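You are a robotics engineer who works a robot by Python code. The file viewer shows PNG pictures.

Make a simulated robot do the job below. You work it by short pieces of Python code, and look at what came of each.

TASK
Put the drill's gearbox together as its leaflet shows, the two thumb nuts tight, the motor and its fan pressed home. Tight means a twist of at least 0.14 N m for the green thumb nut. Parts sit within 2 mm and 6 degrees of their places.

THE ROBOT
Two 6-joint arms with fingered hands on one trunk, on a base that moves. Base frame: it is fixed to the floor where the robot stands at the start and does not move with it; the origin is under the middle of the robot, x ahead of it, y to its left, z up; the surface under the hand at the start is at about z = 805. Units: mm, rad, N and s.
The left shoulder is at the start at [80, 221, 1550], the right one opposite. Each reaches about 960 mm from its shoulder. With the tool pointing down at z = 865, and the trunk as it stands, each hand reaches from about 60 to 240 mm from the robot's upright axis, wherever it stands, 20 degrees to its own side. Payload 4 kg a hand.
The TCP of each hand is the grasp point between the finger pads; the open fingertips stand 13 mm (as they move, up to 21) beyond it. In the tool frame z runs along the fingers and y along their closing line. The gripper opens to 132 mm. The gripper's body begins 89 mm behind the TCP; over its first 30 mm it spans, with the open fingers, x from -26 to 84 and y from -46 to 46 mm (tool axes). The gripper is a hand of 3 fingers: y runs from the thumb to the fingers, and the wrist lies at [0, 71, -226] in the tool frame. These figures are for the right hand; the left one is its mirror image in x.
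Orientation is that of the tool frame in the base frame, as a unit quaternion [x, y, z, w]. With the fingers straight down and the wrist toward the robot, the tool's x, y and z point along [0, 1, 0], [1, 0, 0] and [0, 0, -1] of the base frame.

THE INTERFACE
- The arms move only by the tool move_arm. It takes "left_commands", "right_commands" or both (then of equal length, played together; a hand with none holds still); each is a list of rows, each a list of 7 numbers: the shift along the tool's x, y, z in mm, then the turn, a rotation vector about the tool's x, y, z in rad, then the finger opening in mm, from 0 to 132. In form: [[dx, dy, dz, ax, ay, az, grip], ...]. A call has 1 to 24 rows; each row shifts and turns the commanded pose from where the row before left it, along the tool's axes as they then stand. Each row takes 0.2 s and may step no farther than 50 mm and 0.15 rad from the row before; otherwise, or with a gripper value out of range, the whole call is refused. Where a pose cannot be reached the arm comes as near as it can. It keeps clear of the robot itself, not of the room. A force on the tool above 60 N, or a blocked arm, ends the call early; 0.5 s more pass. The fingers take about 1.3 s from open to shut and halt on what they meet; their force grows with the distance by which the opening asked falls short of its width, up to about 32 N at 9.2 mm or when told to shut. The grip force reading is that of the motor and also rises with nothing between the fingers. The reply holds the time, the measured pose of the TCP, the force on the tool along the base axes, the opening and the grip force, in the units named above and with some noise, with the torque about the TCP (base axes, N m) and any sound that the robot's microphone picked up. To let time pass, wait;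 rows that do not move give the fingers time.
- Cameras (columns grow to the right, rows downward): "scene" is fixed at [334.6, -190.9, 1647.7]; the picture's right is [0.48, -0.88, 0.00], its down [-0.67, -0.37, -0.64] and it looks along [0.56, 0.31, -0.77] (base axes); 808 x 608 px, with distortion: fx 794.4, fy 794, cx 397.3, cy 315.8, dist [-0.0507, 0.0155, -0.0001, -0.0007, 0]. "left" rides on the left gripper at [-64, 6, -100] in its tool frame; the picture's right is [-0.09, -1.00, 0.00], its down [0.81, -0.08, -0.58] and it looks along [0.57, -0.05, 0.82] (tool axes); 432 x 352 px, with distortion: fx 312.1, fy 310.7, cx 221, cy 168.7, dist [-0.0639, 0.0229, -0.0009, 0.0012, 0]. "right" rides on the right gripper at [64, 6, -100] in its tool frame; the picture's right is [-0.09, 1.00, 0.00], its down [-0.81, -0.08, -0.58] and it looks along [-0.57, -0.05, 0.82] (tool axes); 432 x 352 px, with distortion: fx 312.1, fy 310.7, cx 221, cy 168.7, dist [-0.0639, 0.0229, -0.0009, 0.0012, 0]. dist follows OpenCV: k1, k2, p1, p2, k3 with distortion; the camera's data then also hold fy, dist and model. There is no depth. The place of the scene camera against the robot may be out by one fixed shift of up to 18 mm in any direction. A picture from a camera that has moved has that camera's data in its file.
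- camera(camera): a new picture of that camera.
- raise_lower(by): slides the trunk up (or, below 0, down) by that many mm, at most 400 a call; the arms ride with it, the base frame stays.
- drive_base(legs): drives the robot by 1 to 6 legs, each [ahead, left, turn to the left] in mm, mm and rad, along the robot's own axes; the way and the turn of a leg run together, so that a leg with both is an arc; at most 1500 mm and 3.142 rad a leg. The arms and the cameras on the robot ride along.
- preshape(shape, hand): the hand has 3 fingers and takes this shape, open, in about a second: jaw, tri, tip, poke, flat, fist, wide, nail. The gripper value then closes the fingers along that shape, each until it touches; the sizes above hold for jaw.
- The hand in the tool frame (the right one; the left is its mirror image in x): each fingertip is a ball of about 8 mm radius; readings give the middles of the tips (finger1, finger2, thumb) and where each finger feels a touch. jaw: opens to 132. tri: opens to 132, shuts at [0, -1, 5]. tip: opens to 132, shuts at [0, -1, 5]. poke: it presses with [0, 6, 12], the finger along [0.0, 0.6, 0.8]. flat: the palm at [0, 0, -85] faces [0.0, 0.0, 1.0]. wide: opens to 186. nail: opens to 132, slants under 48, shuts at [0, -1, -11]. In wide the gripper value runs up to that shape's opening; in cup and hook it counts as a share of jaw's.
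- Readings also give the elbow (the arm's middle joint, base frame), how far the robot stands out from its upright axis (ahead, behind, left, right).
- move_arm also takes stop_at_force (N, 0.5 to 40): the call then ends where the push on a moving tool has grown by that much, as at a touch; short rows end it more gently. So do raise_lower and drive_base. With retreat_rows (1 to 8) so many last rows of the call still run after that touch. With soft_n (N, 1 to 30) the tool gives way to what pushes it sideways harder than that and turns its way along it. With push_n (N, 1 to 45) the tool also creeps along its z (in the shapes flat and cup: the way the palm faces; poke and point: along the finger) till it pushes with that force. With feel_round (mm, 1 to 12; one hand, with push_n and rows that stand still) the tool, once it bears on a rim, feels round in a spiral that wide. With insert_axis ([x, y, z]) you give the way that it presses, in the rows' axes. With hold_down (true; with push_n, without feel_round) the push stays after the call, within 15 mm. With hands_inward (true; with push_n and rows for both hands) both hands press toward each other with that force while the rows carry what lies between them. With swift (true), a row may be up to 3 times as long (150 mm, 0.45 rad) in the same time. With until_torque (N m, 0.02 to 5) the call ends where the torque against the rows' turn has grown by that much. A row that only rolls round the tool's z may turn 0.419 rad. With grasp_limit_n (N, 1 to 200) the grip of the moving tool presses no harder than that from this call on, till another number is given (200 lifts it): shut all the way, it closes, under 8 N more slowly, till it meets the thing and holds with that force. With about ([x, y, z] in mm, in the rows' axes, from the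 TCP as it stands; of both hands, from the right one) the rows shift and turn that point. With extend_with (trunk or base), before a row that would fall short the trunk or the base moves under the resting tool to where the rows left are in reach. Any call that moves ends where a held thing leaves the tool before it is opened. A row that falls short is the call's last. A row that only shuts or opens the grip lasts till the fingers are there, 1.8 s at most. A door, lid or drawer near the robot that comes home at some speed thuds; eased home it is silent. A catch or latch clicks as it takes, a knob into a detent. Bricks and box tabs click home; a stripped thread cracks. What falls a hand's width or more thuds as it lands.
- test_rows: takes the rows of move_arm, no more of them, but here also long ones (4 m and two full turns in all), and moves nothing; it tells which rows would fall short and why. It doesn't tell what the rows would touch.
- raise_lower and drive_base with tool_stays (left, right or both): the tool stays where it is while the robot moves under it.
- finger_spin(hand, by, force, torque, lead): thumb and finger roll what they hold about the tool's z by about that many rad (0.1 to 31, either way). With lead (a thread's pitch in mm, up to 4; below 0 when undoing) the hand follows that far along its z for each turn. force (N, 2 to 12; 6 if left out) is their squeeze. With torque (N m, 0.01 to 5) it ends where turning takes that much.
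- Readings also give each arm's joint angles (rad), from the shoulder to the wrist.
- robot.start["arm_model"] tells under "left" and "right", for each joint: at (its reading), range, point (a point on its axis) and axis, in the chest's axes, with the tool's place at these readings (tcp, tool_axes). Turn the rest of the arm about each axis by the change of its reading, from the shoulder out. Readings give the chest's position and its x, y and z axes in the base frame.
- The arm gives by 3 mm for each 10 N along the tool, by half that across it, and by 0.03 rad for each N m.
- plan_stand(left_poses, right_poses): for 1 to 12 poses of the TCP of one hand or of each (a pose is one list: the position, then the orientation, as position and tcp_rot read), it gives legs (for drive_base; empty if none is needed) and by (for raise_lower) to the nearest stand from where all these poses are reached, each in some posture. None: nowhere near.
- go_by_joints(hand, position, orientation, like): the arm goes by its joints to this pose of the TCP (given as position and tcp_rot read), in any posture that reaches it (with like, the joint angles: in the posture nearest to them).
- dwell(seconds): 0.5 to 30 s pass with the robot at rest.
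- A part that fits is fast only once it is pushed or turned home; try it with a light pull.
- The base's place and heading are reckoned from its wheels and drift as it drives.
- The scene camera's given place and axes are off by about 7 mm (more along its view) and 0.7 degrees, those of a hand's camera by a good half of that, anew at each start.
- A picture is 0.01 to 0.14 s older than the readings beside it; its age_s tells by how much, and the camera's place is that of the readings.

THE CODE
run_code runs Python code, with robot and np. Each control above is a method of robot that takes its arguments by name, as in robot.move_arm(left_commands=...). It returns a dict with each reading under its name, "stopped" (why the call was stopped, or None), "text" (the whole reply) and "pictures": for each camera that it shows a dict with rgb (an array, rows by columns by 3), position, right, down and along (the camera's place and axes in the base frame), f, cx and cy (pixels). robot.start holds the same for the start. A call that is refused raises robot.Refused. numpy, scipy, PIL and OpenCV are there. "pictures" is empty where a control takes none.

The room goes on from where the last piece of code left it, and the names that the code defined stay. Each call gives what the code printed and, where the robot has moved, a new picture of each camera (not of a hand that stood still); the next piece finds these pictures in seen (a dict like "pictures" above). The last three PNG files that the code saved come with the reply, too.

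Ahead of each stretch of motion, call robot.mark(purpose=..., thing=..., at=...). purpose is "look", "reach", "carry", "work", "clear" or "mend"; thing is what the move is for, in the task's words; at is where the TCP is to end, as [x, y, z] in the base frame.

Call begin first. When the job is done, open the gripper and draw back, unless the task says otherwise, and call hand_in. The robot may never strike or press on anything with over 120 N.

Request:
begin()

```text
The code runs in /workdir/runs/start0.
clock: 0.0
left_position: [727.9, 221.1, 1019.3]
left_tcp_rot: [0.685, 0.686, 0.174, 0.174]
left_contact_force: [0.4, -0.8, -1.3]
left_ft_torque: [0.02, 0.03, 0.0]
left_width: 131.9
left_finger_force: 0.1
left_shape: jaw
left_fingertips: [[-12.2, 74.4, 5.6], [12.3, 74.8, 5.3], [0.1, -74.6, 4.9]]
left_joint angles: [0.0, 0.639, 0.0, 0.991, 0.0, -1.826, 0.002]
left_elbow: [333.5, 222.4, 1270.2]
right_position: [644.5, -222.2, 985.4]
right_tcp_rot: [0.707, 0.707, 0.0, 0.0]
right_contact_force: [0.5, 0.2, -0.1]
right_ft_torque: [-0.03, -0.02, -0.02]
right_width: 132.0
right_finger_force: 0.0
right_shape: jaw
right_fingertips: [[12.5, 74.1, 6.2], [-11.7, 74.3, 5.7], [0.4, -75.1, 3.9]]
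right_joint angles: [0.003, 0.855, 0.0, 0.475, -0.002, -2.025, -0.003]
right_elbow: [385.2, -221.4, 1333.2]
trunk travel left (down, up): [-802.0, 38.0]
robot x, y, heading: [-2.2, 3.9, 0.002]
stands out: [807.0, 290.0, 293.0, 293.0]
chest position: [6.0, 0.0, 1549.3]
chest axes: [[1.0, 0.0, -0.0038], [0.0, 1.0, 0.0], [0.0038, 0.0, 1.0]]
at 0 s; pictures: scene, right, left
```

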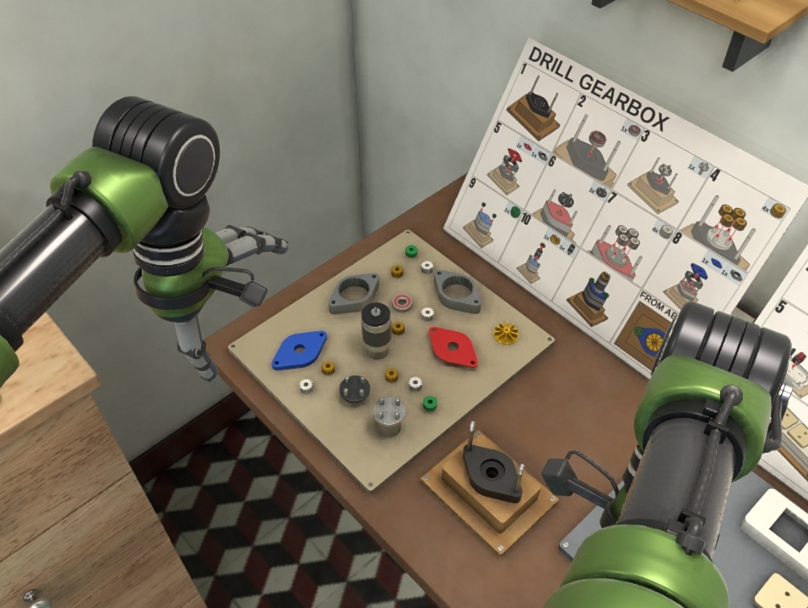

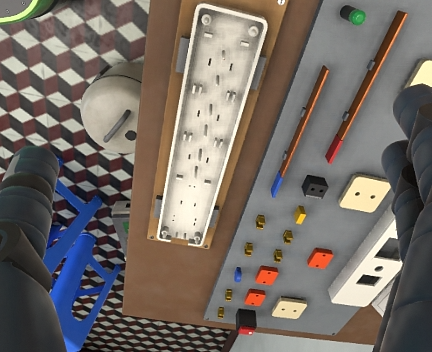

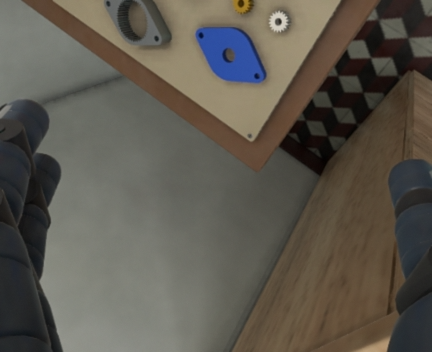

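```python
import numpy as np, cv2, os
from PIL import Image
print(robot.start.keys())
for k,v in robot.start['pictures'].items():
    print(k,{a:(b if a!='rgb' else b.shape) for a,b in v.items()})
print(robot.start['arm_model'])
def crop(img,box,s,name):
    im=Image.fromarray(img).crop(box); im=im.resize((int(im.width*s),int(im.height*s)),Image.LANCZOS); im.save(name)
sc=robot.start['pictures']['scene']['rgb']
crop(sc,(430,30,808,400),3.5,'a.png')
crop(sc,(220,215,570,565),3.5,'b.png')
print([m for m in dir(robot) if not m.startswith('_')])
```

```text
dict_keys(['stopped', 'text', 'clock', 'left_position', 'left_tcp_rot', 'left_contact_force', 'left_ft_torque', 'left_width', 'left_finger_force', 'left_shape', 'left_fingertips', 'left_joint angles', 'left_elbow', 'right_position', 'right_tcp_rot', 'right_contact_force', 'right_ft_torque', 'right_width', 'right_finger_force', 'right_shape', 'right_fingertips', 'right_joint angles', 'right_elbow', 'trunk travel left (down, up)', 'robot x, y, heading', 'stands out', 'chest position', 'chest axes', 'pictures', 'arm_model'])
scene {'position': array([ 334.6, -190.9, 1647.7]), 'right': array([ 0.4815, -0.8764,  0.    ]), 'down': array([-0.6743, -0.3705, -0.6388]), 'along': array([ 0.5599,  0.3076, -0.7694]), 'f': 794.4, 'cx': 397.3, 'cy': 315.8, 'fy': 794.0, 'dist': array([-0.0507,  0.0155, -0.0001, -0.0007,  0.    ]), 'model': 'radial', 'age_s': 0.095, 'rgb': (608, 808, 3)}
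right {'position': array([ 651.9, -158.6, 1083.3]), 'right': array([ 0.9956, -0.0934, -0.0012]), 'down': array([-0.0758, -0.8146,  0.5751]), 'along': array([-0.0547, -0.5724, -0.8182]), 'f': 312.1, 'cx': 221.0, 'cy': 168.7, 'fy': 310.7, 'dist': array([-0.0639,  0.0229, -0.0009,  0.0012,  0.    ]), 'model': 'radial', 'age_s': 0.095, 'rgb': (352, 432, 3)}
left {'position': array([ 685.4,  156.9, 1109.3]), 'right': array([-0.8736, -0.0953, -0.4772]), 'down': array([-0.3445,  0.8136,  0.4684]), 'along': array([ 0.3436,  0.5735, -0.7436]), 'f': 312.1, 'cx': 221.0, 'cy': 168.7, 'fy': 310.7, 'dist': array([-0.0639,  0.0229, -0.0009,  0.0012,  0.    ]), 'model': 'radial', 'age_s': 0.11, 'rgb': (352, 432, 3)}
{'left': {'at': [0.00017, 0.63914, 0.0, 0.991, 0.00052, -1.82561, 0.00175], 'range': [[-1.8675, 1.8675], [-1.15192, 2.16421], [0.0, 0.0], [0.03491, 2.56563], [-2.86234, 2.86234], [-2.00713, 2.00713], [-3.00197, 3.00197]], 'point': [[73.7, 220.8, 104.0], [74.1, 220.8, 0.4], [141.5, 220.9, -89.6], [329.3, 220.9, -276.9], [440.9, 220.9, -307.9], [673.0, 220.9, -293.2], [659.7, 220.9, -361.9]], 'axis': [[-0.0038, 0.0, 1.0], [0.0002, -1.0, 0.0], [0.0, 0.0, 0.0], [0.0002, -1.0, 0.0], [-0.998, -0.0002, -0.0631], [0.0001, -1.0, 0.0005], [0.1904, 0.0005, 0.9817]], 'slides': [False, False, False, False, False, False, False], 'tcp': [720.6, 221.0, -524.8], 'tool_axes': [[-0.0019, 1.0, -0.0001], [0.8744, 0.0017, 0.4852], [0.4852, 0.0008, -0.8744]]}, 'right': {'at': [0.00297, 0.85504, 0.0, 0.47438, -0.00209, -2.02528, -0.00314], 'range': [[-1.8675, 1.8675], [-1.15192, 2.16421], [0.0, 0.0], [0.03491, 2.56563], [-2.86234, 2.86234], [-2.00713, 2.00713], [-3.00197, 3.00197]], 'point': [[73.7, -220.8, 104.0], [74.1, -220.8, 0.4], [159.3, -221.1, -73.1], [382.8, -221.7, -215.8], [480.2, -222.0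, -278.5], [706.2, -222.7, -333.2], [661.6, -222.7, -387.1]], 'axis': [[0.0038, 0.0, -1.0], [-0.003, -1.0, 0.0], [0.0, 0.0, 0.0], [-0.003, -1.0, 0.0], [0.9719, -0.0029, -0.2353], [-0.0025, -1.0, 0.0021], [-0.6381, 0.0, -0.7699]], 'slides': [False, False, False, False, False, False, False], 'tcp': [636.9, -222.7, -559.2], 'tool_axes': [[0.0, 1.0, -0.0001], [1.0, 0.0, 0.0061], [0.0061, -0.0001, -1.0]]}}
['Refused', 'start']
at 0 s; pictures: a.png, b.png
```

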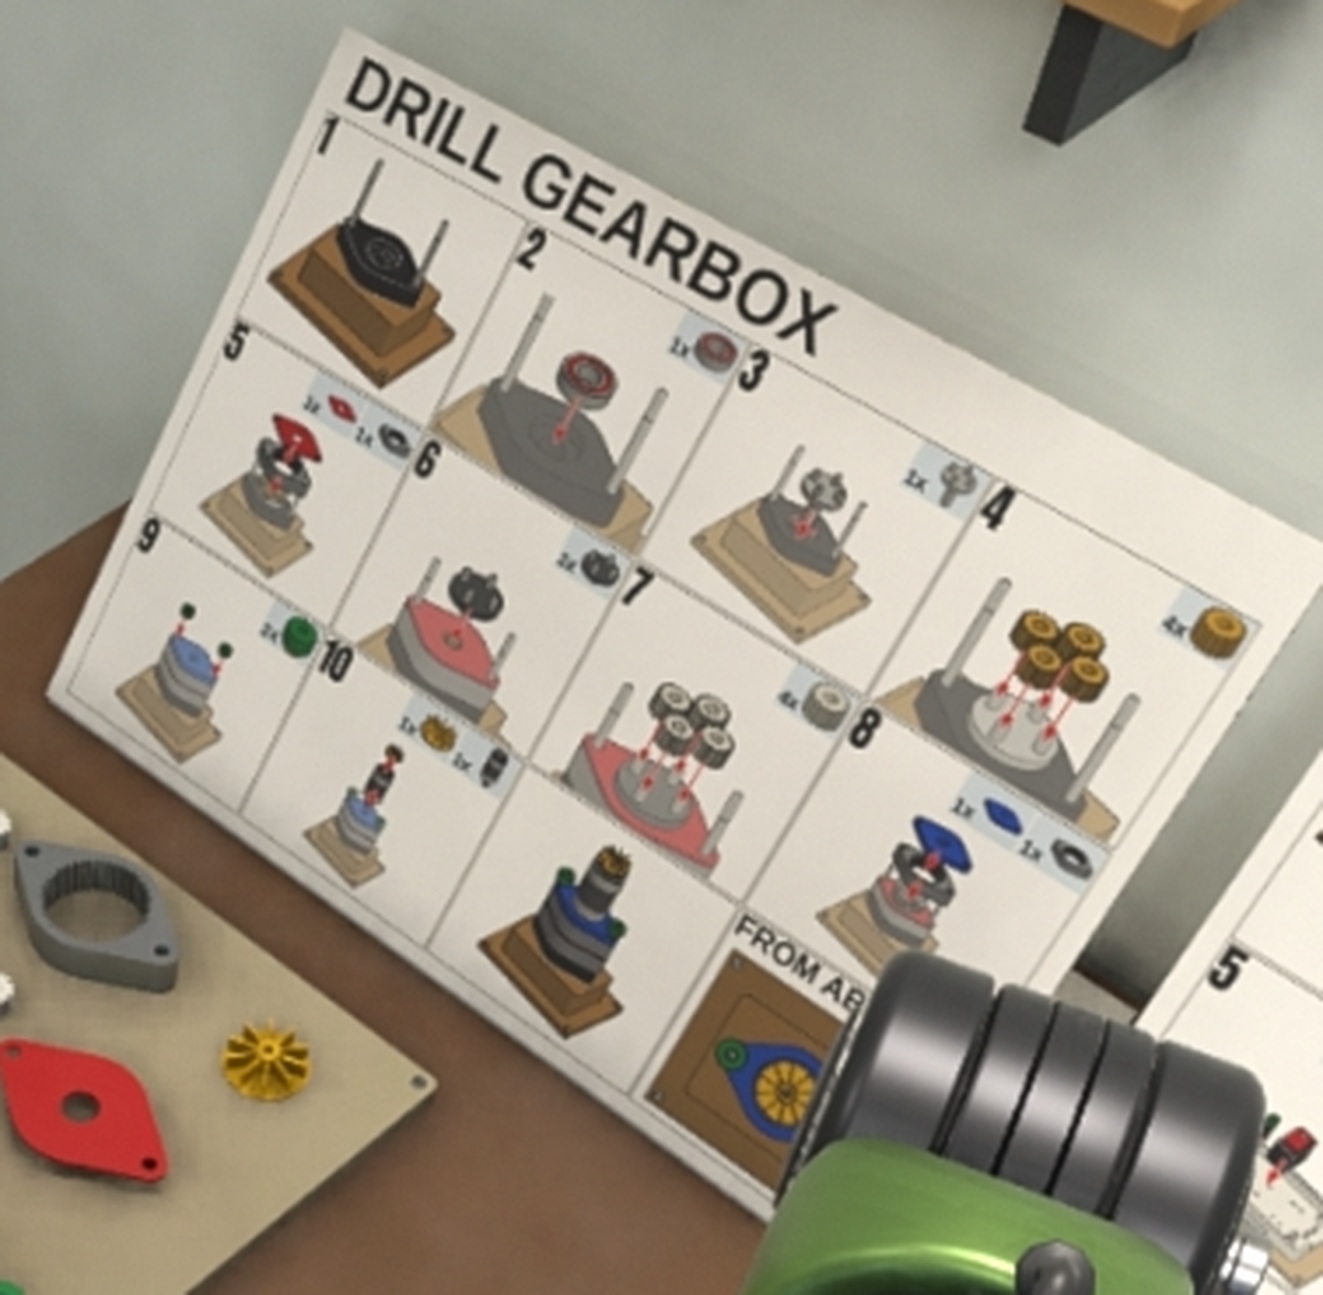

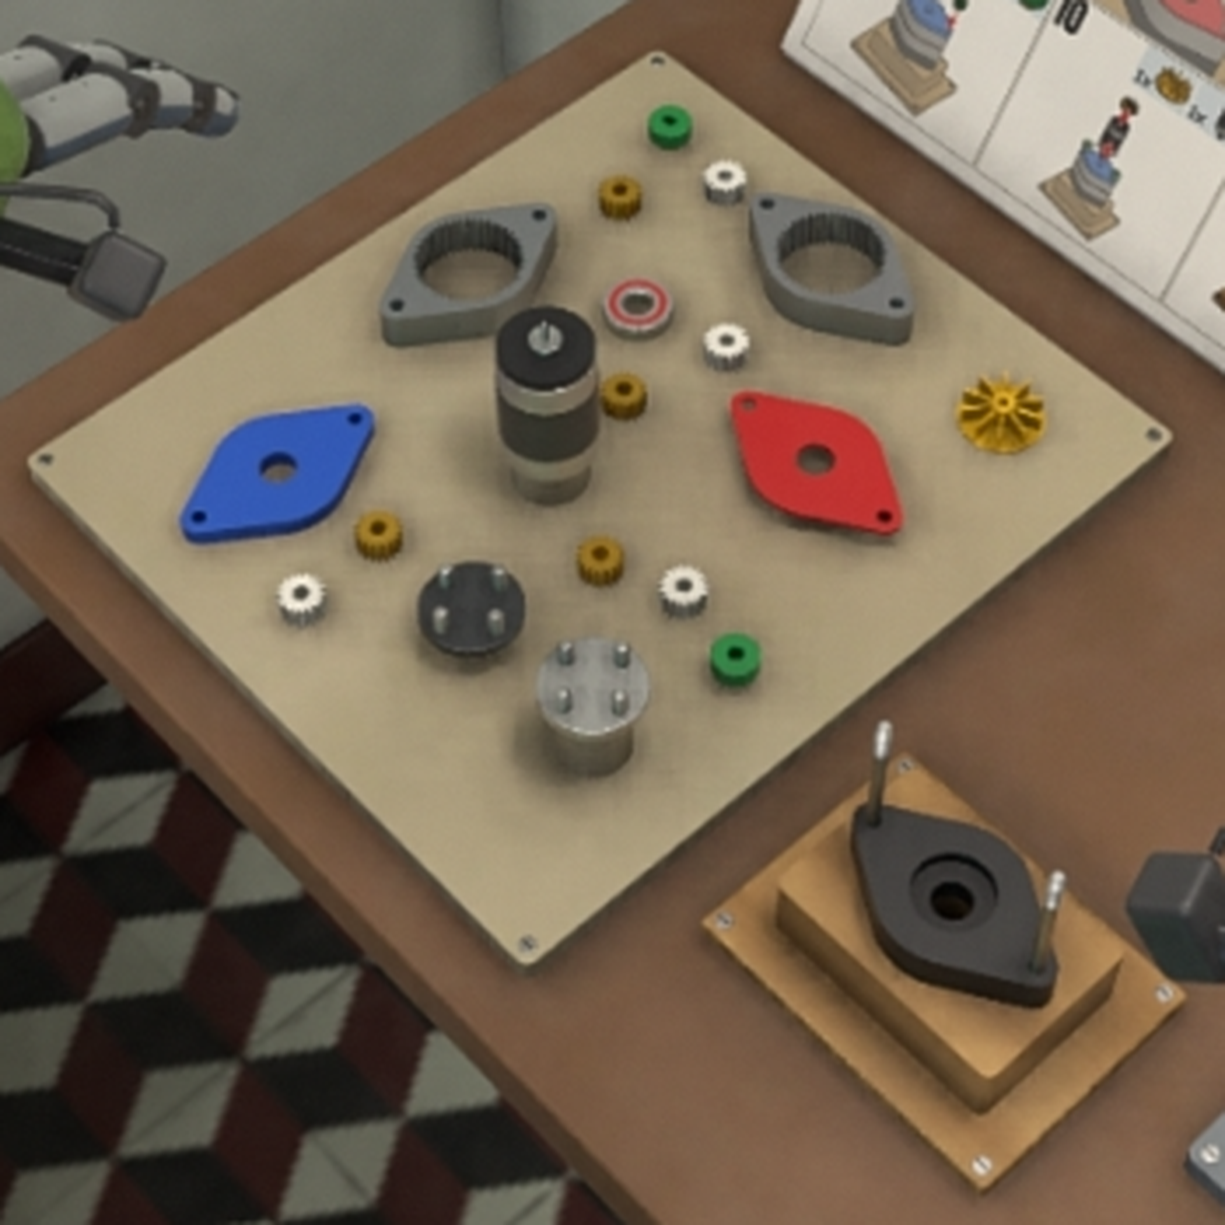

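```python
def grab(cam,n=1):
    ims=[]
    for i in range(n):
        r=robot.camera(camera=cam); p=r['pictures'][cam]; ims.append(p['rgb'].astype(np.float32))
    p=dict(p); p['rgb']=np.clip(np.mean(ims,0)+.5,0,255).astype(np.uint8); p['r']=r
    return p
S0=grab('scene',8)
print(S0['r']['text'])
def K_(p): return np.array([[p['f'],0,p['cx']],[0,p.get('fy',p['f']),p['cy']],[0,0,1.]])
def Rc(p): 
    M=np.array([p['right'],p['down'],p['along']]).T
    u,s,vt=np.linalg.svd(M); return u@vt
def ray(p,uv):
    x=cv2.undistortPoints(np.array(uv,float).reshape(-1,1,2),K_(p),np.array(p['dist'],float)).reshape(-1,2)
    d=np.c_[x,np.ones(len(x))]@Rc(p).T
    return d/np.linalg.norm(d,axis=1)[:,None]
def onz(p,uv,z):
    d=ray(p,uv); o=np.array(p['position']); t=(z-o[2])/d[:,2]
    r=o+d*t[:,None]
    return r[0] if np.ndim(uv)==1 else r
def proj(p,X):
    X=np.array(X,float); Xc=(X.reshape(-1,3)-p['position'])@Rc(p)
    uv,_=cv2.projectPoints(Xc,np.zeros(3),np.zeros(3),K_(p),np.array(p['dist'],float))
    uv=uv.reshape(-1,2); return uv[0] if X.ndim==1 else uv
np.set_printoptions(precision=2,suppress=True,linewidth=160)
def b2(u,v): return (220+u/3.5-.5,215+v/3.5-.5)
pts=dict(matA=(45,459),matB=(657,62),matC=(1153,434),matD=(527,944),nutA=(670,122),nutB=(735,654),g1=(620,191),g2=(624,389),g3=(378,528),g4=(600,553),w1=(725,177),w2=(726,340),w3=(301,593),w4=(684,585),bear=(637,301),ringA=(468,259),ringB=(832,252),blue=(278,467),red=(815,459),fan=(1003,402),motor=(549,480),dark=(471,606),silver=(593,745),b1=(722,920),b2=(905,766),b3=(1164,993),b4=(981,1166),hous=(954,890))
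for k,v in pts.items(): print(k,onz(S0,b2(*v),815))
crop(S0['rgb'],(470,50,660,210),6,'a.png')
crop(S0['rgb'],(440,120,640,320),6,'b.png')
crop(S0['rgb'],(570,140,800,380),5,'c.png')
```

```text
taken
matA [790.41 308.59 815.  ]
matB [1090.    207.21  815.  ]
matC [1003.43  -54.2   815.  ]
matD [702.55  47.27 815.  ]
nutA [1061.09  185.45  815.  ]
nutB [837.93  39.64 815.  ]
g1 [1016.4   184.75  815.  ]
g2 [925.74 133.12 815.  ]
g3 [823.81 181.06 815.  ]
g4 [853.47 103.51 815.  ]
w1 [1044.1   150.71  815.  ]
w2 [966.56 110.03 815.  ]
w3 [785.45 190.1  815.  ]
w4 [855.69  69.73 815.  ]
bear [967.5  150.18 815.  ]
ringA [954.42 220.18 815.  ]
ringB [1028.08   93.96  815.  ]
blue [829.78 229.18 815.  ]
red [930.64  53.53 815.  ]
fan [990.22   2.37 815.  ]
motor [873.66 136.63 815.  ]
dark [810.35 133.   815.  ]
silver [780.37  65.65 815.  ]
b1 [741.56  -5.31 815.  ]
b2 [825.01 -33.49 815.  ]
b3 [ 787.35 -145.11  815.  ]
b4 [ 703.93 -116.85  815.  ]
hous [789.01 -68.6  815.  ]
at 0 s; pictures: a.png, b.png, c.png
```

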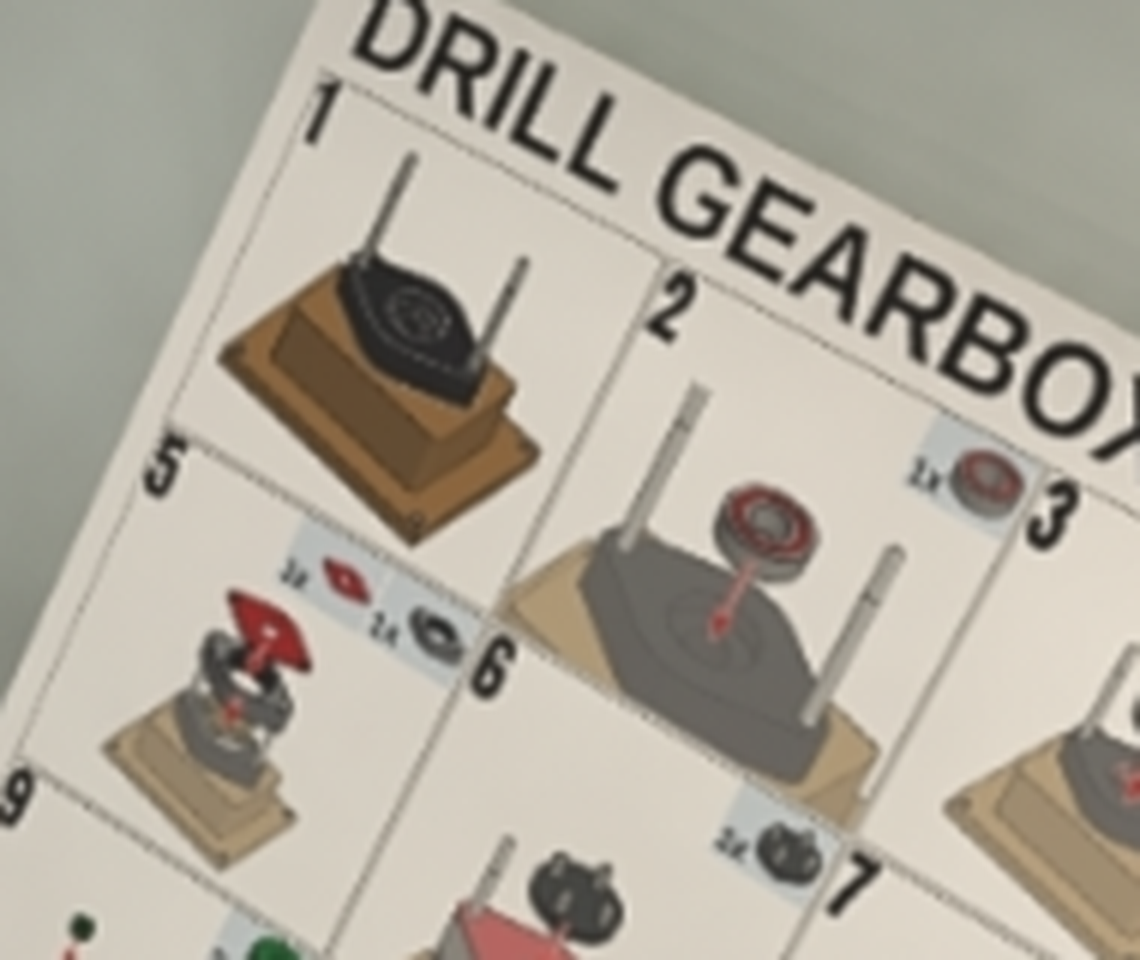

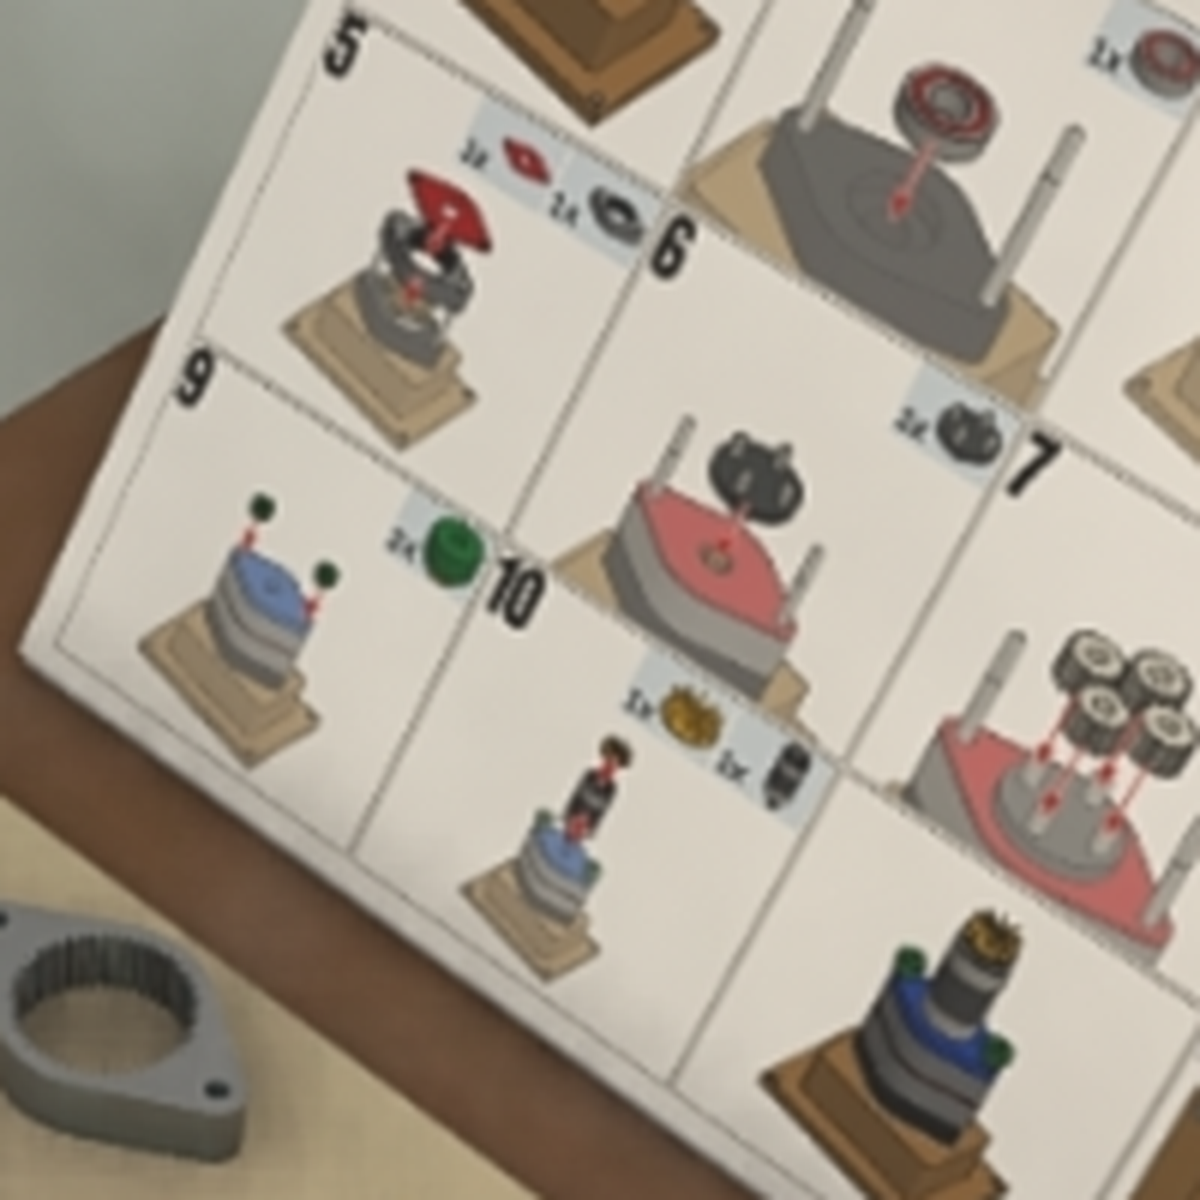

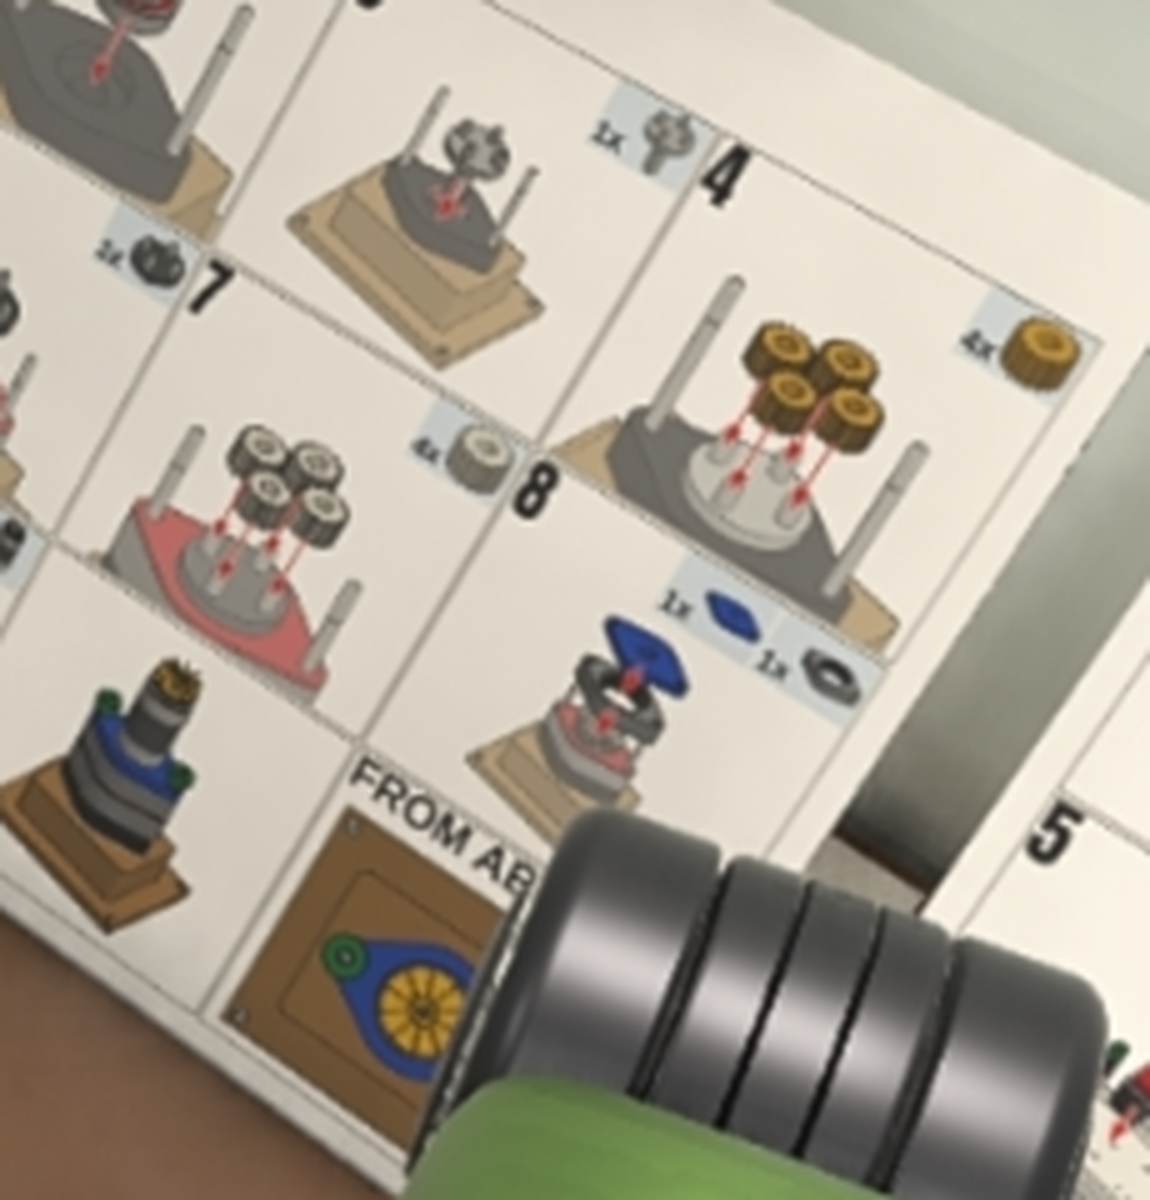

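```python
from scipy.spatial.transform import Rotation as Rot
from scipy.optimize import least_squares
L0=grab('left',6); R0=grab('right',6)
def tri(obs):
    A=np.zeros((3,3)); b=np.zeros(3)
    for p,uv in obs:
        d=ray(p,uv)[0]; M=np.eye(3)-np.outer(d,d); A+=M; b+=M@p['position']
    X=np.linalg.solve(A,b)
    return X,[np.linalg.norm(np.cross(X-p['position'],ray(p,uv)[0])) for p,uv in obs]
print('matA',tri([(S0,b2(45,459)),(L0,(249.5,135.5))]))
print('blue',tri([(S0,b2(278,467)),(L0,(229.5,55))]))
print('table corner',tri([(S0,(205,350)),(L0,(258,171))]))
print('table edge',[onz(S0,uv,805) for uv in [(208,350),(445,600),(465,177)]])
for z in (750,850,950): print('cab top corner',z,onz(S0,(100,380),z),onz(S0,(47,315),z),onz(S0,(0,435),z))
print('cab floor',onz(L0,(412,72),0),onz(L0,(322,174),0), onz(L0,(238,345),0))
print('wall floor',onz(S0,(135,480),0),onz(S0,(245,410),0))
print('bin',onz(R0,(112,110),300),'stool',onz(R0,(70,250),450),onz(R0,(100,200),0))
print('table edge R',onz(R0,(146,0),805),onz(R0,(124,315),805))
print('leaflet bottom',onz(S0,(444,229),805),onz(S0,(650,381),805))
crop(L0['rgb'],(0,0,432,352),2.5,'a.png'); crop(R0['rgb'],(0,0,432,352),2.5,'b.png')
# rectified leaflet
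src=np.float32([(525,63),(789,208),(449,228),(611.5,341)])
```

```text
matA (array([790.26, 315.76, 816.73]), [np.float64(7.118931156536894), np.float64(7.118931156536896)])
blue (array([855.07, 255.68, 765.15]), [np.float64(4.296811988142491), np.float64(4.296811988142671)])
table corner (array([758.49, 330.65, 845.39]), [np.float64(12.28612310426748), np.float64(12.286123104267473)])
table edge [array([774.18, 338.79, 805.  ]), array([626.34, -88.86, 805.  ]), array([1256.29,  190.56,  805.  ])]
cab top corner 750 [688.27 473.09 750.  ] [739.1  623.89 750.  ] [555.94 529.   750.  ]
cab top corner 850 [648.87 399.12 850.  ] [694.04 533.12 850.  ] [531.28 448.8  850.  ]
cab top corner 950 [609.47 325.16 950.  ] [648.98 442.36 950.  ] [506.63 368.61 950.  ]
cab floor [597.99 394.14   0.  ] [751.92 850.03   0.  ] [ 898.63 2469.67    0.  ]
wall floor [808.16 761.76   0.  ] [1089.25  650.97    0.  ]
bin [ 321.02 -483.    300.  ] stool [ 111.41 -868.22  450.  ] [    5.47 -1041.9      0.  ]
table edge R [ 588.87 -182.71  805.  ] [ 442.4  -639.17  805.  ]
leaflet bottom [1132.12  166.37  805.  ] [1009.34 -194.5   805.  ]
at 0 s; pictures: a.png, b.png
```

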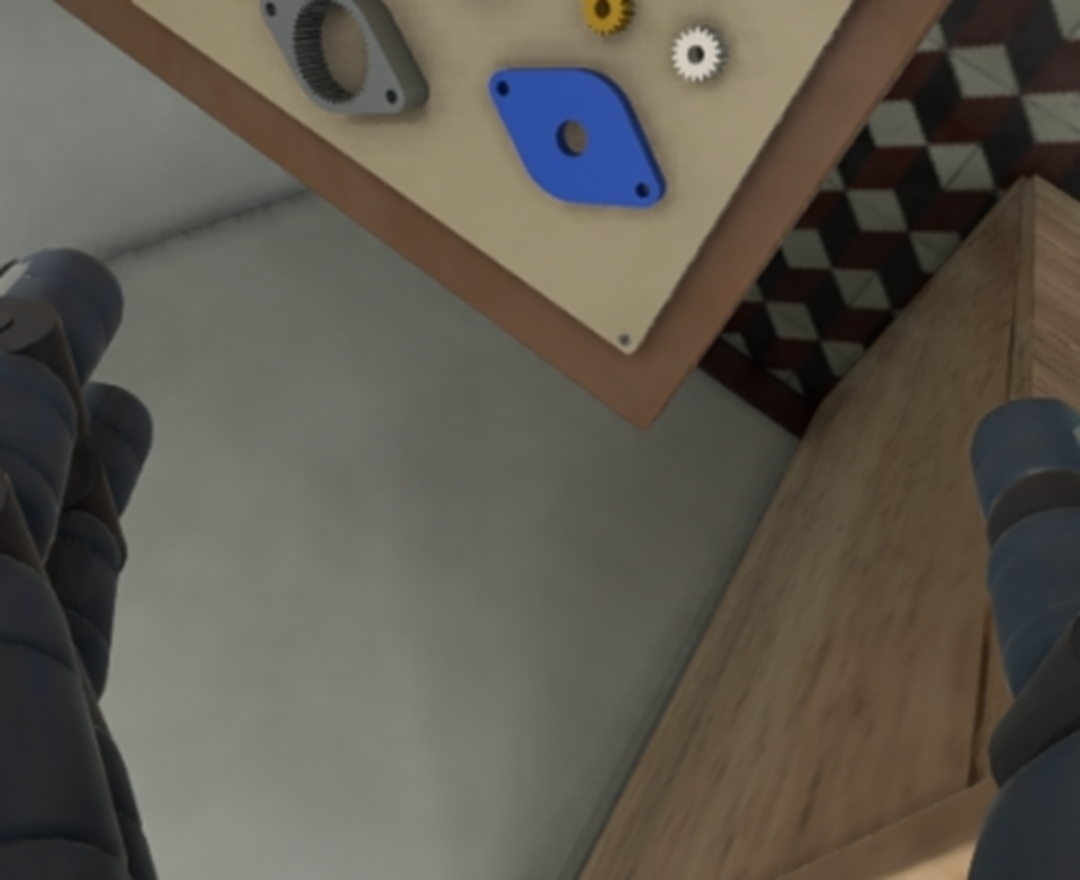

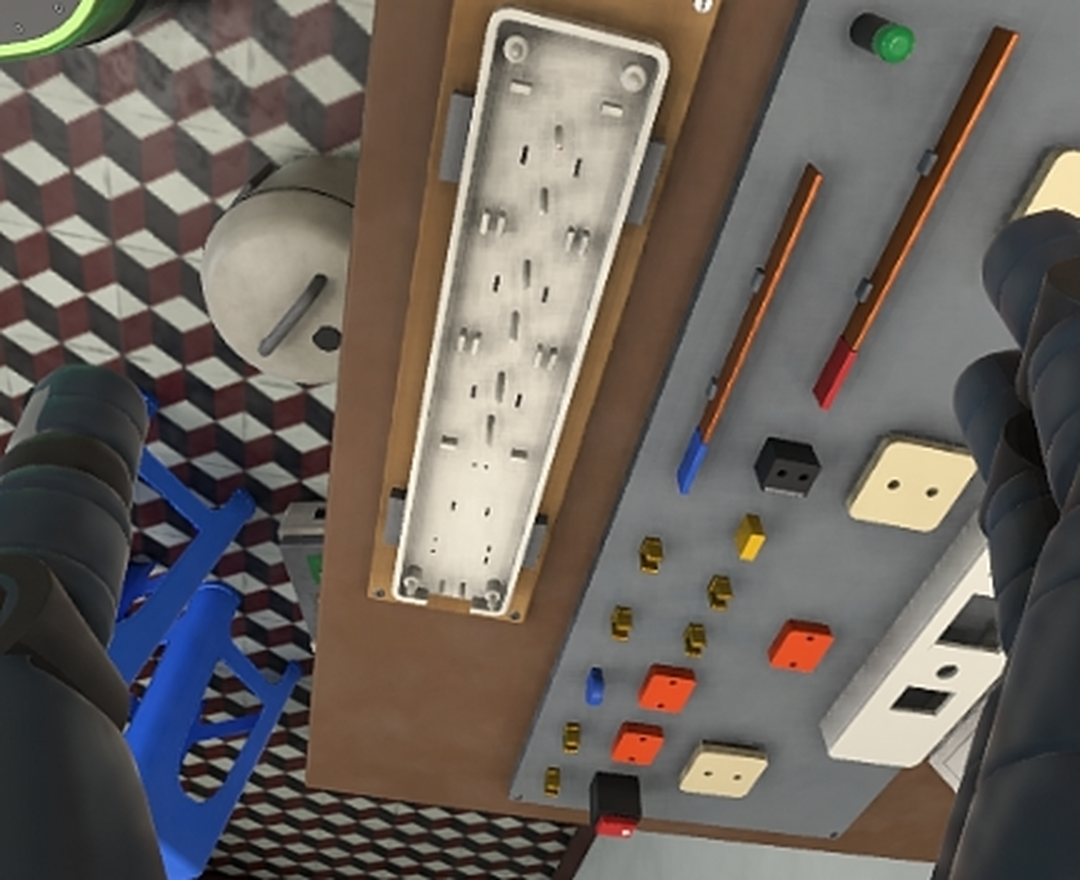

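```python
AM=robot.start['arm_model']
def rotm(ax,a):
    x,y,z=ax; c,s=np.cos(a),np.sin(a); C=1-c
    return np.array([[c+x*x*C,x*y*C-z*s,x*z*C+y*s],[y*x*C+z*s,c+y*y*C,y*z*C-x*s],[z*x*C-y*s,z*y*C+x*s,c+z*z*C]])
JI=[0,1,3,4,5,6]
MOD={}
for h in AM:
    m=AM[h]; ax=np.array(m['axis']); ax[JI]/=np.linalg.norm(ax[JI],axis=1)[:,None]
    T=np.array(m['tool_axes']).T; u,s,vt=np.linalg.svd(T)
    MOD[h]=dict(at=np.array(m['at']),ax=ax,pt=np.array(m['point']),tcp=np.array(m['tcp']),T=u@vt,rng=np.array(m['range']))
def fk(h,q,jac=False):
    m=MOD[h]; R=np.eye(3); t=np.zeros(3); P=[];A=[]
    for i in JI:
        P.append(R@m['pt'][i]+t); A.append(R@m['ax'][i])
        Ri=rotm(m['ax'][i],q[i]-m['at'][i]); t=t+R@(m['pt'][i]-Ri@m['pt'][i]); R=R@Ri
    p=R@m['tcp']+t; Rt=R@m['T']
    if jac:
        P=np.array(P);A=np.array(A)
        return p,Rt,np.vstack([np.cross(A,p-P).T,A.T*200]),P
    return p,Rt
def ik(h,p,Rt,q0,it=40):
    q=np.array(q0,float)
    for k in range(it):
        pp,RR,J,P=fk(h,q,True)
        e=np.r_[p-pp,Rot.from_matrix(Rt@RR.T).as_rotvec()*200]
        if np.linalg.norm(e)<.05: break
        dq=np.linalg.solve(J.T@J+25*np.eye(6),J.T@e); dq*=min(1,.4/np.abs(dq).max())
        q[JI]+=dq
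    r=MOD[h]['rng']; mg=np.minimum(q-r[:,0],r[:,1]-q)[JI].min()
    return q,np.linalg.norm(e),mg
Rdown0=np.array([[0,1,0],[1,0,0],[0,0,-1.]]).T
def Rd(yaw): return rotm((0,0,1),np.radians(yaw))@Rdown0   # yaw = heading of tool y (deg)
for h in ('left','right'):
  if h=='right':
    for dz in (-250,-350,-450,-550):
        print(h,'tcp below chest',dz)
        for x in (400,500,600,700,800,900):
            q=MOD[h]['at'].copy(); out={}
            for sgn in (1,-1):
                q=MOD[h]['at'].copy()
                for yaw in range(0,181,15):
                    q,e,mg=ik(h,np.array([x,-221,dz]),Rd(sgn*yaw),q); out[sgn*yaw]=mg if e<1 else -9
            print(x,' '.join('%4.1f'%out[k] for k in sorted(out)))
```

```text
right tcp below chest -250
400 -2.1 -2.1 -2.0 -2.0 -2.0 -1.9 -1.8 -1.7 -1.7 -1.6 -1.5 -1.4 -1.4 -1.4 -1.5 -1.6 -1.7 -1.7 -1.8 -1.9 -2.0 -2.0 -2.0 -2.1 -2.1
500 -2.2 -2.2 -2.2 -2.1 -2.1 -2.0 -1.9 -1.8 -1.7 -1.6 -1.4 -1.3 -1.2 -1.3 -1.4 -1.6 -1.7 -1.8 -1.9 -2.0 -2.1 -2.1 -2.2 -2.2 -2.2
600 -0.1  0.0  0.1  0.0 -0.0 -0.1 -0.2 -0.4 -0.5 -0.6 -0.8 -0.9 -1.0 -0.9 -0.8 -0.6 -0.5 -0.4 -0.2 -0.1 -0.0  0.0  0.1  0.0 -0.1
700 -0.1  0.1  0.3  0.2  0.1  0.0 -0.1 -0.2 -0.3 -0.4 -0.5 -0.6 -0.6 -0.6 -0.5 -0.4 -0.3 -0.2 -0.1  0.0  0.1  0.2  0.3  0.1 -0.1
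800 -0.1  0.1  0.4  0.5  0.4  0.4 -9.0 -9.0 -9.0 -9.0 -9.0 -9.0 -9.0 -9.0 -9.0 -9.0 -9.0 -9.0 -9.0 -0.2 -0.4 -0.5 -0.6 -0.7 -0.7
900 -9.0 -9.0 -9.0 -9.0 -9.0 -9.0 -9.0 -9.0 -9.0 -9.0 -9.0 -9.0 -9.0 -9.0 -9.0 -9.0 -9.0 -9.0 -9.0 -9.0 -9.0 -9.0 -9.0 -9.0 -9.0
right tcp below chest -350
400 -0.1  0.0  0.0  0.0 -0.1 -0.2 -0.3 -0.4 -0.6 -0.7 -0.9 -1.0 -1.1 -1.0 -0.8 -0.7 -0.6 -0.4 -0.3 -0.2 -0.1  0.0  0.0  0.0 -0.1
500 -0.1  0.1  0.2  0.1  0.0 -0.1 -0.2 -0.4 -0.5 -0.6 -0.8 -0.9 -1.0 -0.9 -0.8 -0.6 -0.5 -0.4 -0.2 -0.1  0.0  0.1  0.2  0.1 -0.1
600 -0.1  0.1  0.3  0.2  0.1  0.0 -0.1 -0.2 -0.4 -0.5 -0.6 -0.7 -0.8 -0.7 -0.6 -0.5 -0.4 -0.2 -0.1  0.0  0.1  0.2  0.3  0.1 -0.1
700 -0.1  0.1  0.3  0.4  0.3  0.2  0.1 -0.1 -0.2 -0.3 -0.3 -0.4 -0.4 -0.4 -0.3 -0.3 -0.2 -0.1  0.1  0.2  0.3  0.4  0.3  0.1 -0.1
800 -0.6 -0.6 -0.5 -0.4 -0.3  0.2 -9.0 -9.0 -9.0 -9.0 -9.0 -9.0 -9.0 -9.0 -9.0 -9.0 -9.0 -9.0 -9.0  0.2 -0.3 -0.4 -0.5 -0.6 -0.6
900 -9.0 -9.0 -9.0 -9.0 -9.0 -9.0 -9.0 -9.0 -9.0 -9.0 -9.0 -9.0 -9.0 -9.0 -9.0 -9.0 -9.0 -9.0 -9.0 -9.0 -9.0 -9.0 -9.0 -9.0 -9.0
right tcp below chest -450
400 -0.1  0.1  0.2  0.3  0.2  0.0 -0.1 -0.3 -0.4 -0.6 -0.7 -0.8 -0.8 -0.8 -0.7 -0.6 -0.4 -0.3 -0.1  0.0  0.2  0.3  0.2  0.1 -0.1
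500 -0.1  0.1  0.4  0.4  0.2  0.1 -0.0 -0.2 -0.3 -0.5 -0.6 -0.7 -0.7 -0.7 -0.6 -0.5 -0.3 -0.2 -0.0  0.1  0.2  0.4  0.4  0.1 -0.1
600 -0.1  0.1  0.4  0.5  0.3  0.2  0.1 -0.1 -0.2 -0.3 -0.4 -0.5 -0.5 -0.5 -0.4 -0.3 -0.2 -0.1  0.1  0.2  0.3  0.5  0.4  0.1 -0.1
700 -1.0 -1.0 -1.0 -0.9 -0.8 -0.7 -0.6 -0.5 -0.3 -0.1 -9.0 -9.0 -9.0 -9.0 -9.0 -0.1 -0.3 -0.5 -0.6 -0.7 -0.8 -0.9 -1.0 -1.0 -1.0
800 -0.4 -0.4 -0.3 -0.1 -9.0 -9.0 -9.0 -9.0 -9.0 -9.0 -9.0 -9.0 -9.0 -9.0 -9.0 -9.0 -9.0 -9.0 -9.0 -9.0 -9.0 -0.1 -0.3 -0.4 -0.4
900 -9.0 -9.0 -9.0 -9.0 -9.0 -9.0 -9.0 -9.0 -9.0 -9.0 -9.0 -9.0 -9.0 -9.0 -9.0 -9.0 -9.0 -9.0 -9.0 -9.0 -9.0 -9.0 -9.0 -9.0 -9.0
right tcp below chest -550
400 -0.1  0.2  0.5  0.5  0.4  0.3  0.1 -0.1 -0.2 -0.3 -0.4 -0.5 -0.5 -0.5 -0.4 -0.3 -0.2 -0.1  0.1  0.3  0.4  0.5  0.5  0.2 -0.1
500 -0.1  0.2  0.5  0.6  0.5  0.3  0.2  0.0 -0.1 -0.3 -0.3 -0.4 -0.4 -0.4 -0.3 -0.3 -0.1  0.0  0.2  0.3  0.5  0.6  0.5  0.2 -0.1
600 -0.1  0.2  0.5  0.7  0.6  0.4  0.3  0.1  0.0 -0.1 -0.2 -0.2 -0.2 -0.2 -0.2 -0.1  0.0  0.1  0.3  0.4  0.6  0.7  0.5  0.2 -0.1
700 -0.8 -0.7 -0.7 -0.6 -0.5 -0.4 -0.2 -9.0 -9.0 -9.0 -9.0 -9.0 -9.0 -9.0 -9.0 -9.0 -9.0 -9.0 -0.2 -0.4 -0.5 -0.6 -0.7 -0.7 -0.8
800 -9.0 -9.0 -9.0 -9.0 -9.0 -9.0 -9.0 -9.0 -9.0 -9.0 -9.0 -9.0 -9.0 -9.0 -9.0 -9.0 -9.0 -9.0 -9.0 -9.0 -9.0 -9.0 -9.0 -9.0 -9.0
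900 -9.0 -9.0 -9.0 -9.0 -9.0 -9.0 -9.0 -9.0 -9.0 -9.0 -9.0 -9.0 -9.0 -9.0 -9.0 -9.0 -9.0 -9.0 -9.0 -9.0 -9.0 -9.0 -9.0 -9.0 -9.0
at 0 s; pictures: none, as the robot has not moved
```

```python
for k,(a,b,z) in dict(blue=((198,517),(355,418),815),ringA=((397,305),(539,215),825),ringB=((766,203),(896,302),825),red=((748,402),(884,516),815),studs=((874,820),(1038,966),850),studtop=((884,727),(1057,877),900)).items():
    A=onz(S0,b2(*a),z);B=onz(S0,b2(*b),z); d=B-A; print(k,(A+B)/2,np.linalg.norm(d),np.degrees(np.arctan2(d[1],d[0])))
def geo(h):
    m=MOD[h]; P=m['pt']; return np.linalg.norm(P[3]-P[1]),np.linalg.norm(P[5]-P[3])
print(geo('left'))
def seed(h,p,Rt):
    # closed-form-ish seed
    m=MOD[h]; w=p+Rt@np.array([0,71,-226.]); s=m['pt'][1]; d=w-s
    az=np.arctan2(d[1],d[0]); r=np.hypot(d[0],d[1]); D=np.linalg.norm(d); a,b=geo(h)
    if D>a+b-1: return None
    el=np.arctan2(d[2],r); al=np.arccos((a*a+D*D-b*b)/(2*a*D)); be=np.arccos((b*b+D*D-a*a)/(2*b*D))
    P=m['pt']; u0=np.arctan2(*(P[3]-P[1])[[2,0]]); f0=np.arctan2(*(P[5]-P[3])[[2,0]])
    q=m['at'].copy(); q[0]+=az*np.sign(m['ax'][0][2]); q[1]+=el-al-u0; q[3]+=(el+be-f0)-(el-al-u0)
    return q
def ikall(h,p,Rt):
    q0=seed(h,p,Rt); out=[]
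    if q0 is None: return out
    for s5,s6,s7 in ((0,-1.5,0),(.5,-1.2,2.2),(-.5,-1.2,-2.2),(.5,-1.2,-2.2),(-.5,-1.2,2.2),(2.5,1.2,0),(-2.5,1.2,0)):
        q=q0.copy(); q[4:]=s5,s6,s7
        q,e,mg=ik(h,p,Rt,q)
        q[4:]=(q[4:]+np.pi)%(2*np.pi)-np.pi; r=MOD[h]['rng']; mg=np.minimum(q-r[:,0],r[:,1]-q)[JI].min()
        if e<.5 and not any(np.abs(q-o[0]).max()<.05 for o in out): out.append((q,mg))
    return out
for dz in (-480,-560,-640):
    print('tcp below chest',dz, 'yaw -180..0')
    for r in (300,400,500,600,650,700):
        row=[]
        for yaw in range(-180,1,15):
            o=ikall('left',np.array([74+r,221,dz]),Rd(yaw))
            a=[m for q,m in o if q[5]<0]; b=[m for q,m in o if q[5]>0]
            row.append('%4.1f/%4.1f'%(max(a,default=-9),max(b,default=-9)))
        print(r,' '.join(row))
```

```text
blue [829.77 229.37 815.  ] 72.73711928366438 -20.980174471900103
ringA [946.99 214.8  825.  ] 72.43815248091875 -20.050971420035566
ringB [1019.5    91.29  825.  ] 72.03258886741617 -108.23591543752406
red [931.02  53.75 815.  ] 73.17008182995777 -109.16752520503503
studs [769.42 -74.16 850.  ] 72.17223532132698 -108.48873328475658
studtop [773.17 -72.2  900.  ] 72.77153262543634 -108.47176502221383
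(np.float64(376.85851456481646), np.float64(344.0862973150776))
tcp below chest -480 yaw -180..0
300 -0.1/-0.3  0.2/-0.1  0.2/ 0.1  0.3/ 0.3  0.3/ 0.3  0.1/ 0.1 -0.1/-0.1 -0.2/-0.2 -0.4/-0.4 -0.5/-0.5 -0.6/-0.6 -0.7/-0.7 -0.7/-0.7
400 -0.1/-0.3  0.1/-0.1  0.4/ 0.1  0.4/ 0.3  0.3/ 0.3  0.1/ 0.1 -0.0/-0.0 -0.2/-0.2 -0.3/-0.3 -0.4/-0.4 -0.5/-0.5 -0.6/-0.6 -0.7/-0.7
500 -0.1/-0.3  0.1/-0.1  0.4/ 0.1  0.5/ 0.2  0.4/ 0.4  0.2/ 0.2  0.1/ 0.1 -0.1/-0.1 -0.2/-0.2 -0.3/-0.3 -0.4/-0.4 -0.5/-0.5 -0.5/-0.5
600 -0.1/-0.3  0.2/-0.1  0.4/ 0.1  0.6/ 0.2  0.5/ 0.4  0.4/ 0.4  0.2/ 0.2  0.1/ 0.1  0.0/ 0.0 -0.1/-0.1 -0.1/-0.1 -0.1/-0.1 -0.0/-0.3
650 -0.1/-0.3  0.2/-0.1  0.5/ 0.1  0.7/ 0.3  0.6/ 0.4  0.5/ 0.4  0.4/ 0.4  0.3/ 0.3 -9.0/-9.0 -9.0/-9.0 -9.0/-9.0 -9.0/-9.0 -9.0/-9.0
700 -0.1/-0.3  0.2/-0.1  0.5/ 0.1  0.7/ 0.3  0.4/ 0.4 -9.0/-9.0 -9.0/-9.0 -9.0/-9.0 -9.0/-9.0 -9.0/-9.0 -9.0/-9.0 -9.0/-9.0 -9.0/-9.0
tcp below chest -560 yaw -180..0
300 -0.1/-0.3  0.2/-0.0  0.4/ 0.2  0.5/ 0.3  0.5/ 0.4  0.3/ 0.3  0.1/ 0.1 -0.0/-0.0 -0.2/-0.2 -0.3/-0.3 -0.4/-0.4 -0.5/-0.5 -0.5/-0.5
400 -0.1/-0.3  0.2/-0.1  0.5/ 0.1  0.6/ 0.3  0.5/ 0.4  0.3/ 0.3  0.2/ 0.2  0.0/ 0.0 -0.1/-0.1 -0.3/-0.3 -0.3/-0.3 -0.4/-0.4 -0.4/-0.4
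500 -0.1/-0.3  0.2/-0.1  0.5/ 0.1  0.7/ 0.3  0.5/ 0.4  0.4/ 0.4  0.2/ 0.2  0.1/ 0.1 -0.0/-0.0 -0.1/-0.1 -0.2/-0.2 -0.3/-0.3 -0.3/-0.3
600 -0.1/-0.3  0.2/-0.1  0.5/ 0.1  0.8/ 0.3  0.7/ 0.4  0.6/ 0.4  0.4/ 0.4  0.3/ 0.3 -9.0/-9.0 -9.0/-9.0 -9.0/-9.0 -9.0/-9.0 -9.0/-9.0
650 -0.1/-0.3  0.2/-0.0  0.6/ 0.2  0.8/ 0.3  0.6/ 0.4  0.4/ 0.4 -9.0/-9.0 -9.0/-9.0 -9.0/-9.0 -9.0/-9.0 -9.0/-9.0 -9.0/-9.0 -9.0/-9.0
700 -0.1/-0.3  0.3/ 0.0 -9.0/-9.0 -9.0/-9.0 -9.0/-9.0 -9.0/-9.0 -9.0/-9.0 -9.0/-9.0 -9.0/-9.0 -9.0/-9.0 -9.0/-9.0 -9.0/-9.0 -9.0/-9.0
tcp below chest -640 yaw -180..0
300 -0.1/-0.3  0.3/ 0.0  0.7/ 0.2  0.7/ 0.3  0.6/ 0.4  0.5/ 0.4  0.3/ 0.3  0.1/ 0.1  0.0/ 0.0 -0.1/-0.1 -0.2/-0.2 -0.2/-0.2 -0.3/-0.3
400 -0.1/-0.3  0.3/-0.0  0.6/ 0.2  0.8/ 0.3  0.7/ 0.4  0.5/ 0.4  0.3/ 0.3  0.2/ 0.2  0.1/ 0.1 -0.0/-0.0 -0.1/-0.1 -0.2/-0.2 -0.2/-0.3
500 -0.1/-0.3  0.3/-0.0  0.6/ 0.2  0.9/ 0.3  0.7/ 0.4  0.6/ 0.4  0.4/ 0.4  0.3/ 0.3  0.2/ 0.2  0.1/ 0.1  0.1/ 0.0  0.0/-0.1  0.0/-0.3
600 -0.1/-0.3  0.3/ 0.0  0.7/ 0.2  0.8/ 0.4  0.6/ 0.4  0.4/ 0.4 -9.0/-9.0 -9.0/-9.0 -9.0/-9.0 -9.0/-9.0 -9.0/-9.0 -9.0/-9.0 -9.0/-9.0
650 -0.1/-0.3  0.4/ 0.1 -9.0/-9.0 -9.0/-9.0 -9.0/-9.0 -9.0/-9.0 -9.0/-9.0 -9.0/-9.0 -9.0/-9.0 -9.0/-9.0 -9.0/-9.0 -9.0/-9.0 -9.0/-9.0
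700 -9.0/-9.0 -9.0/-9.0 -9.0/-9.0 -9.0/-9.0 -9.0/-9.0 -9.0/-9.0 -9.0/-9.0 -9.0/-9.0 -9.0/-9.0 -9.0/-9.0 -9.0/-9.0 -9.0/-9.0 -9.0/-9.0
at 0 s; pictures: none, as the robot has not moved
```

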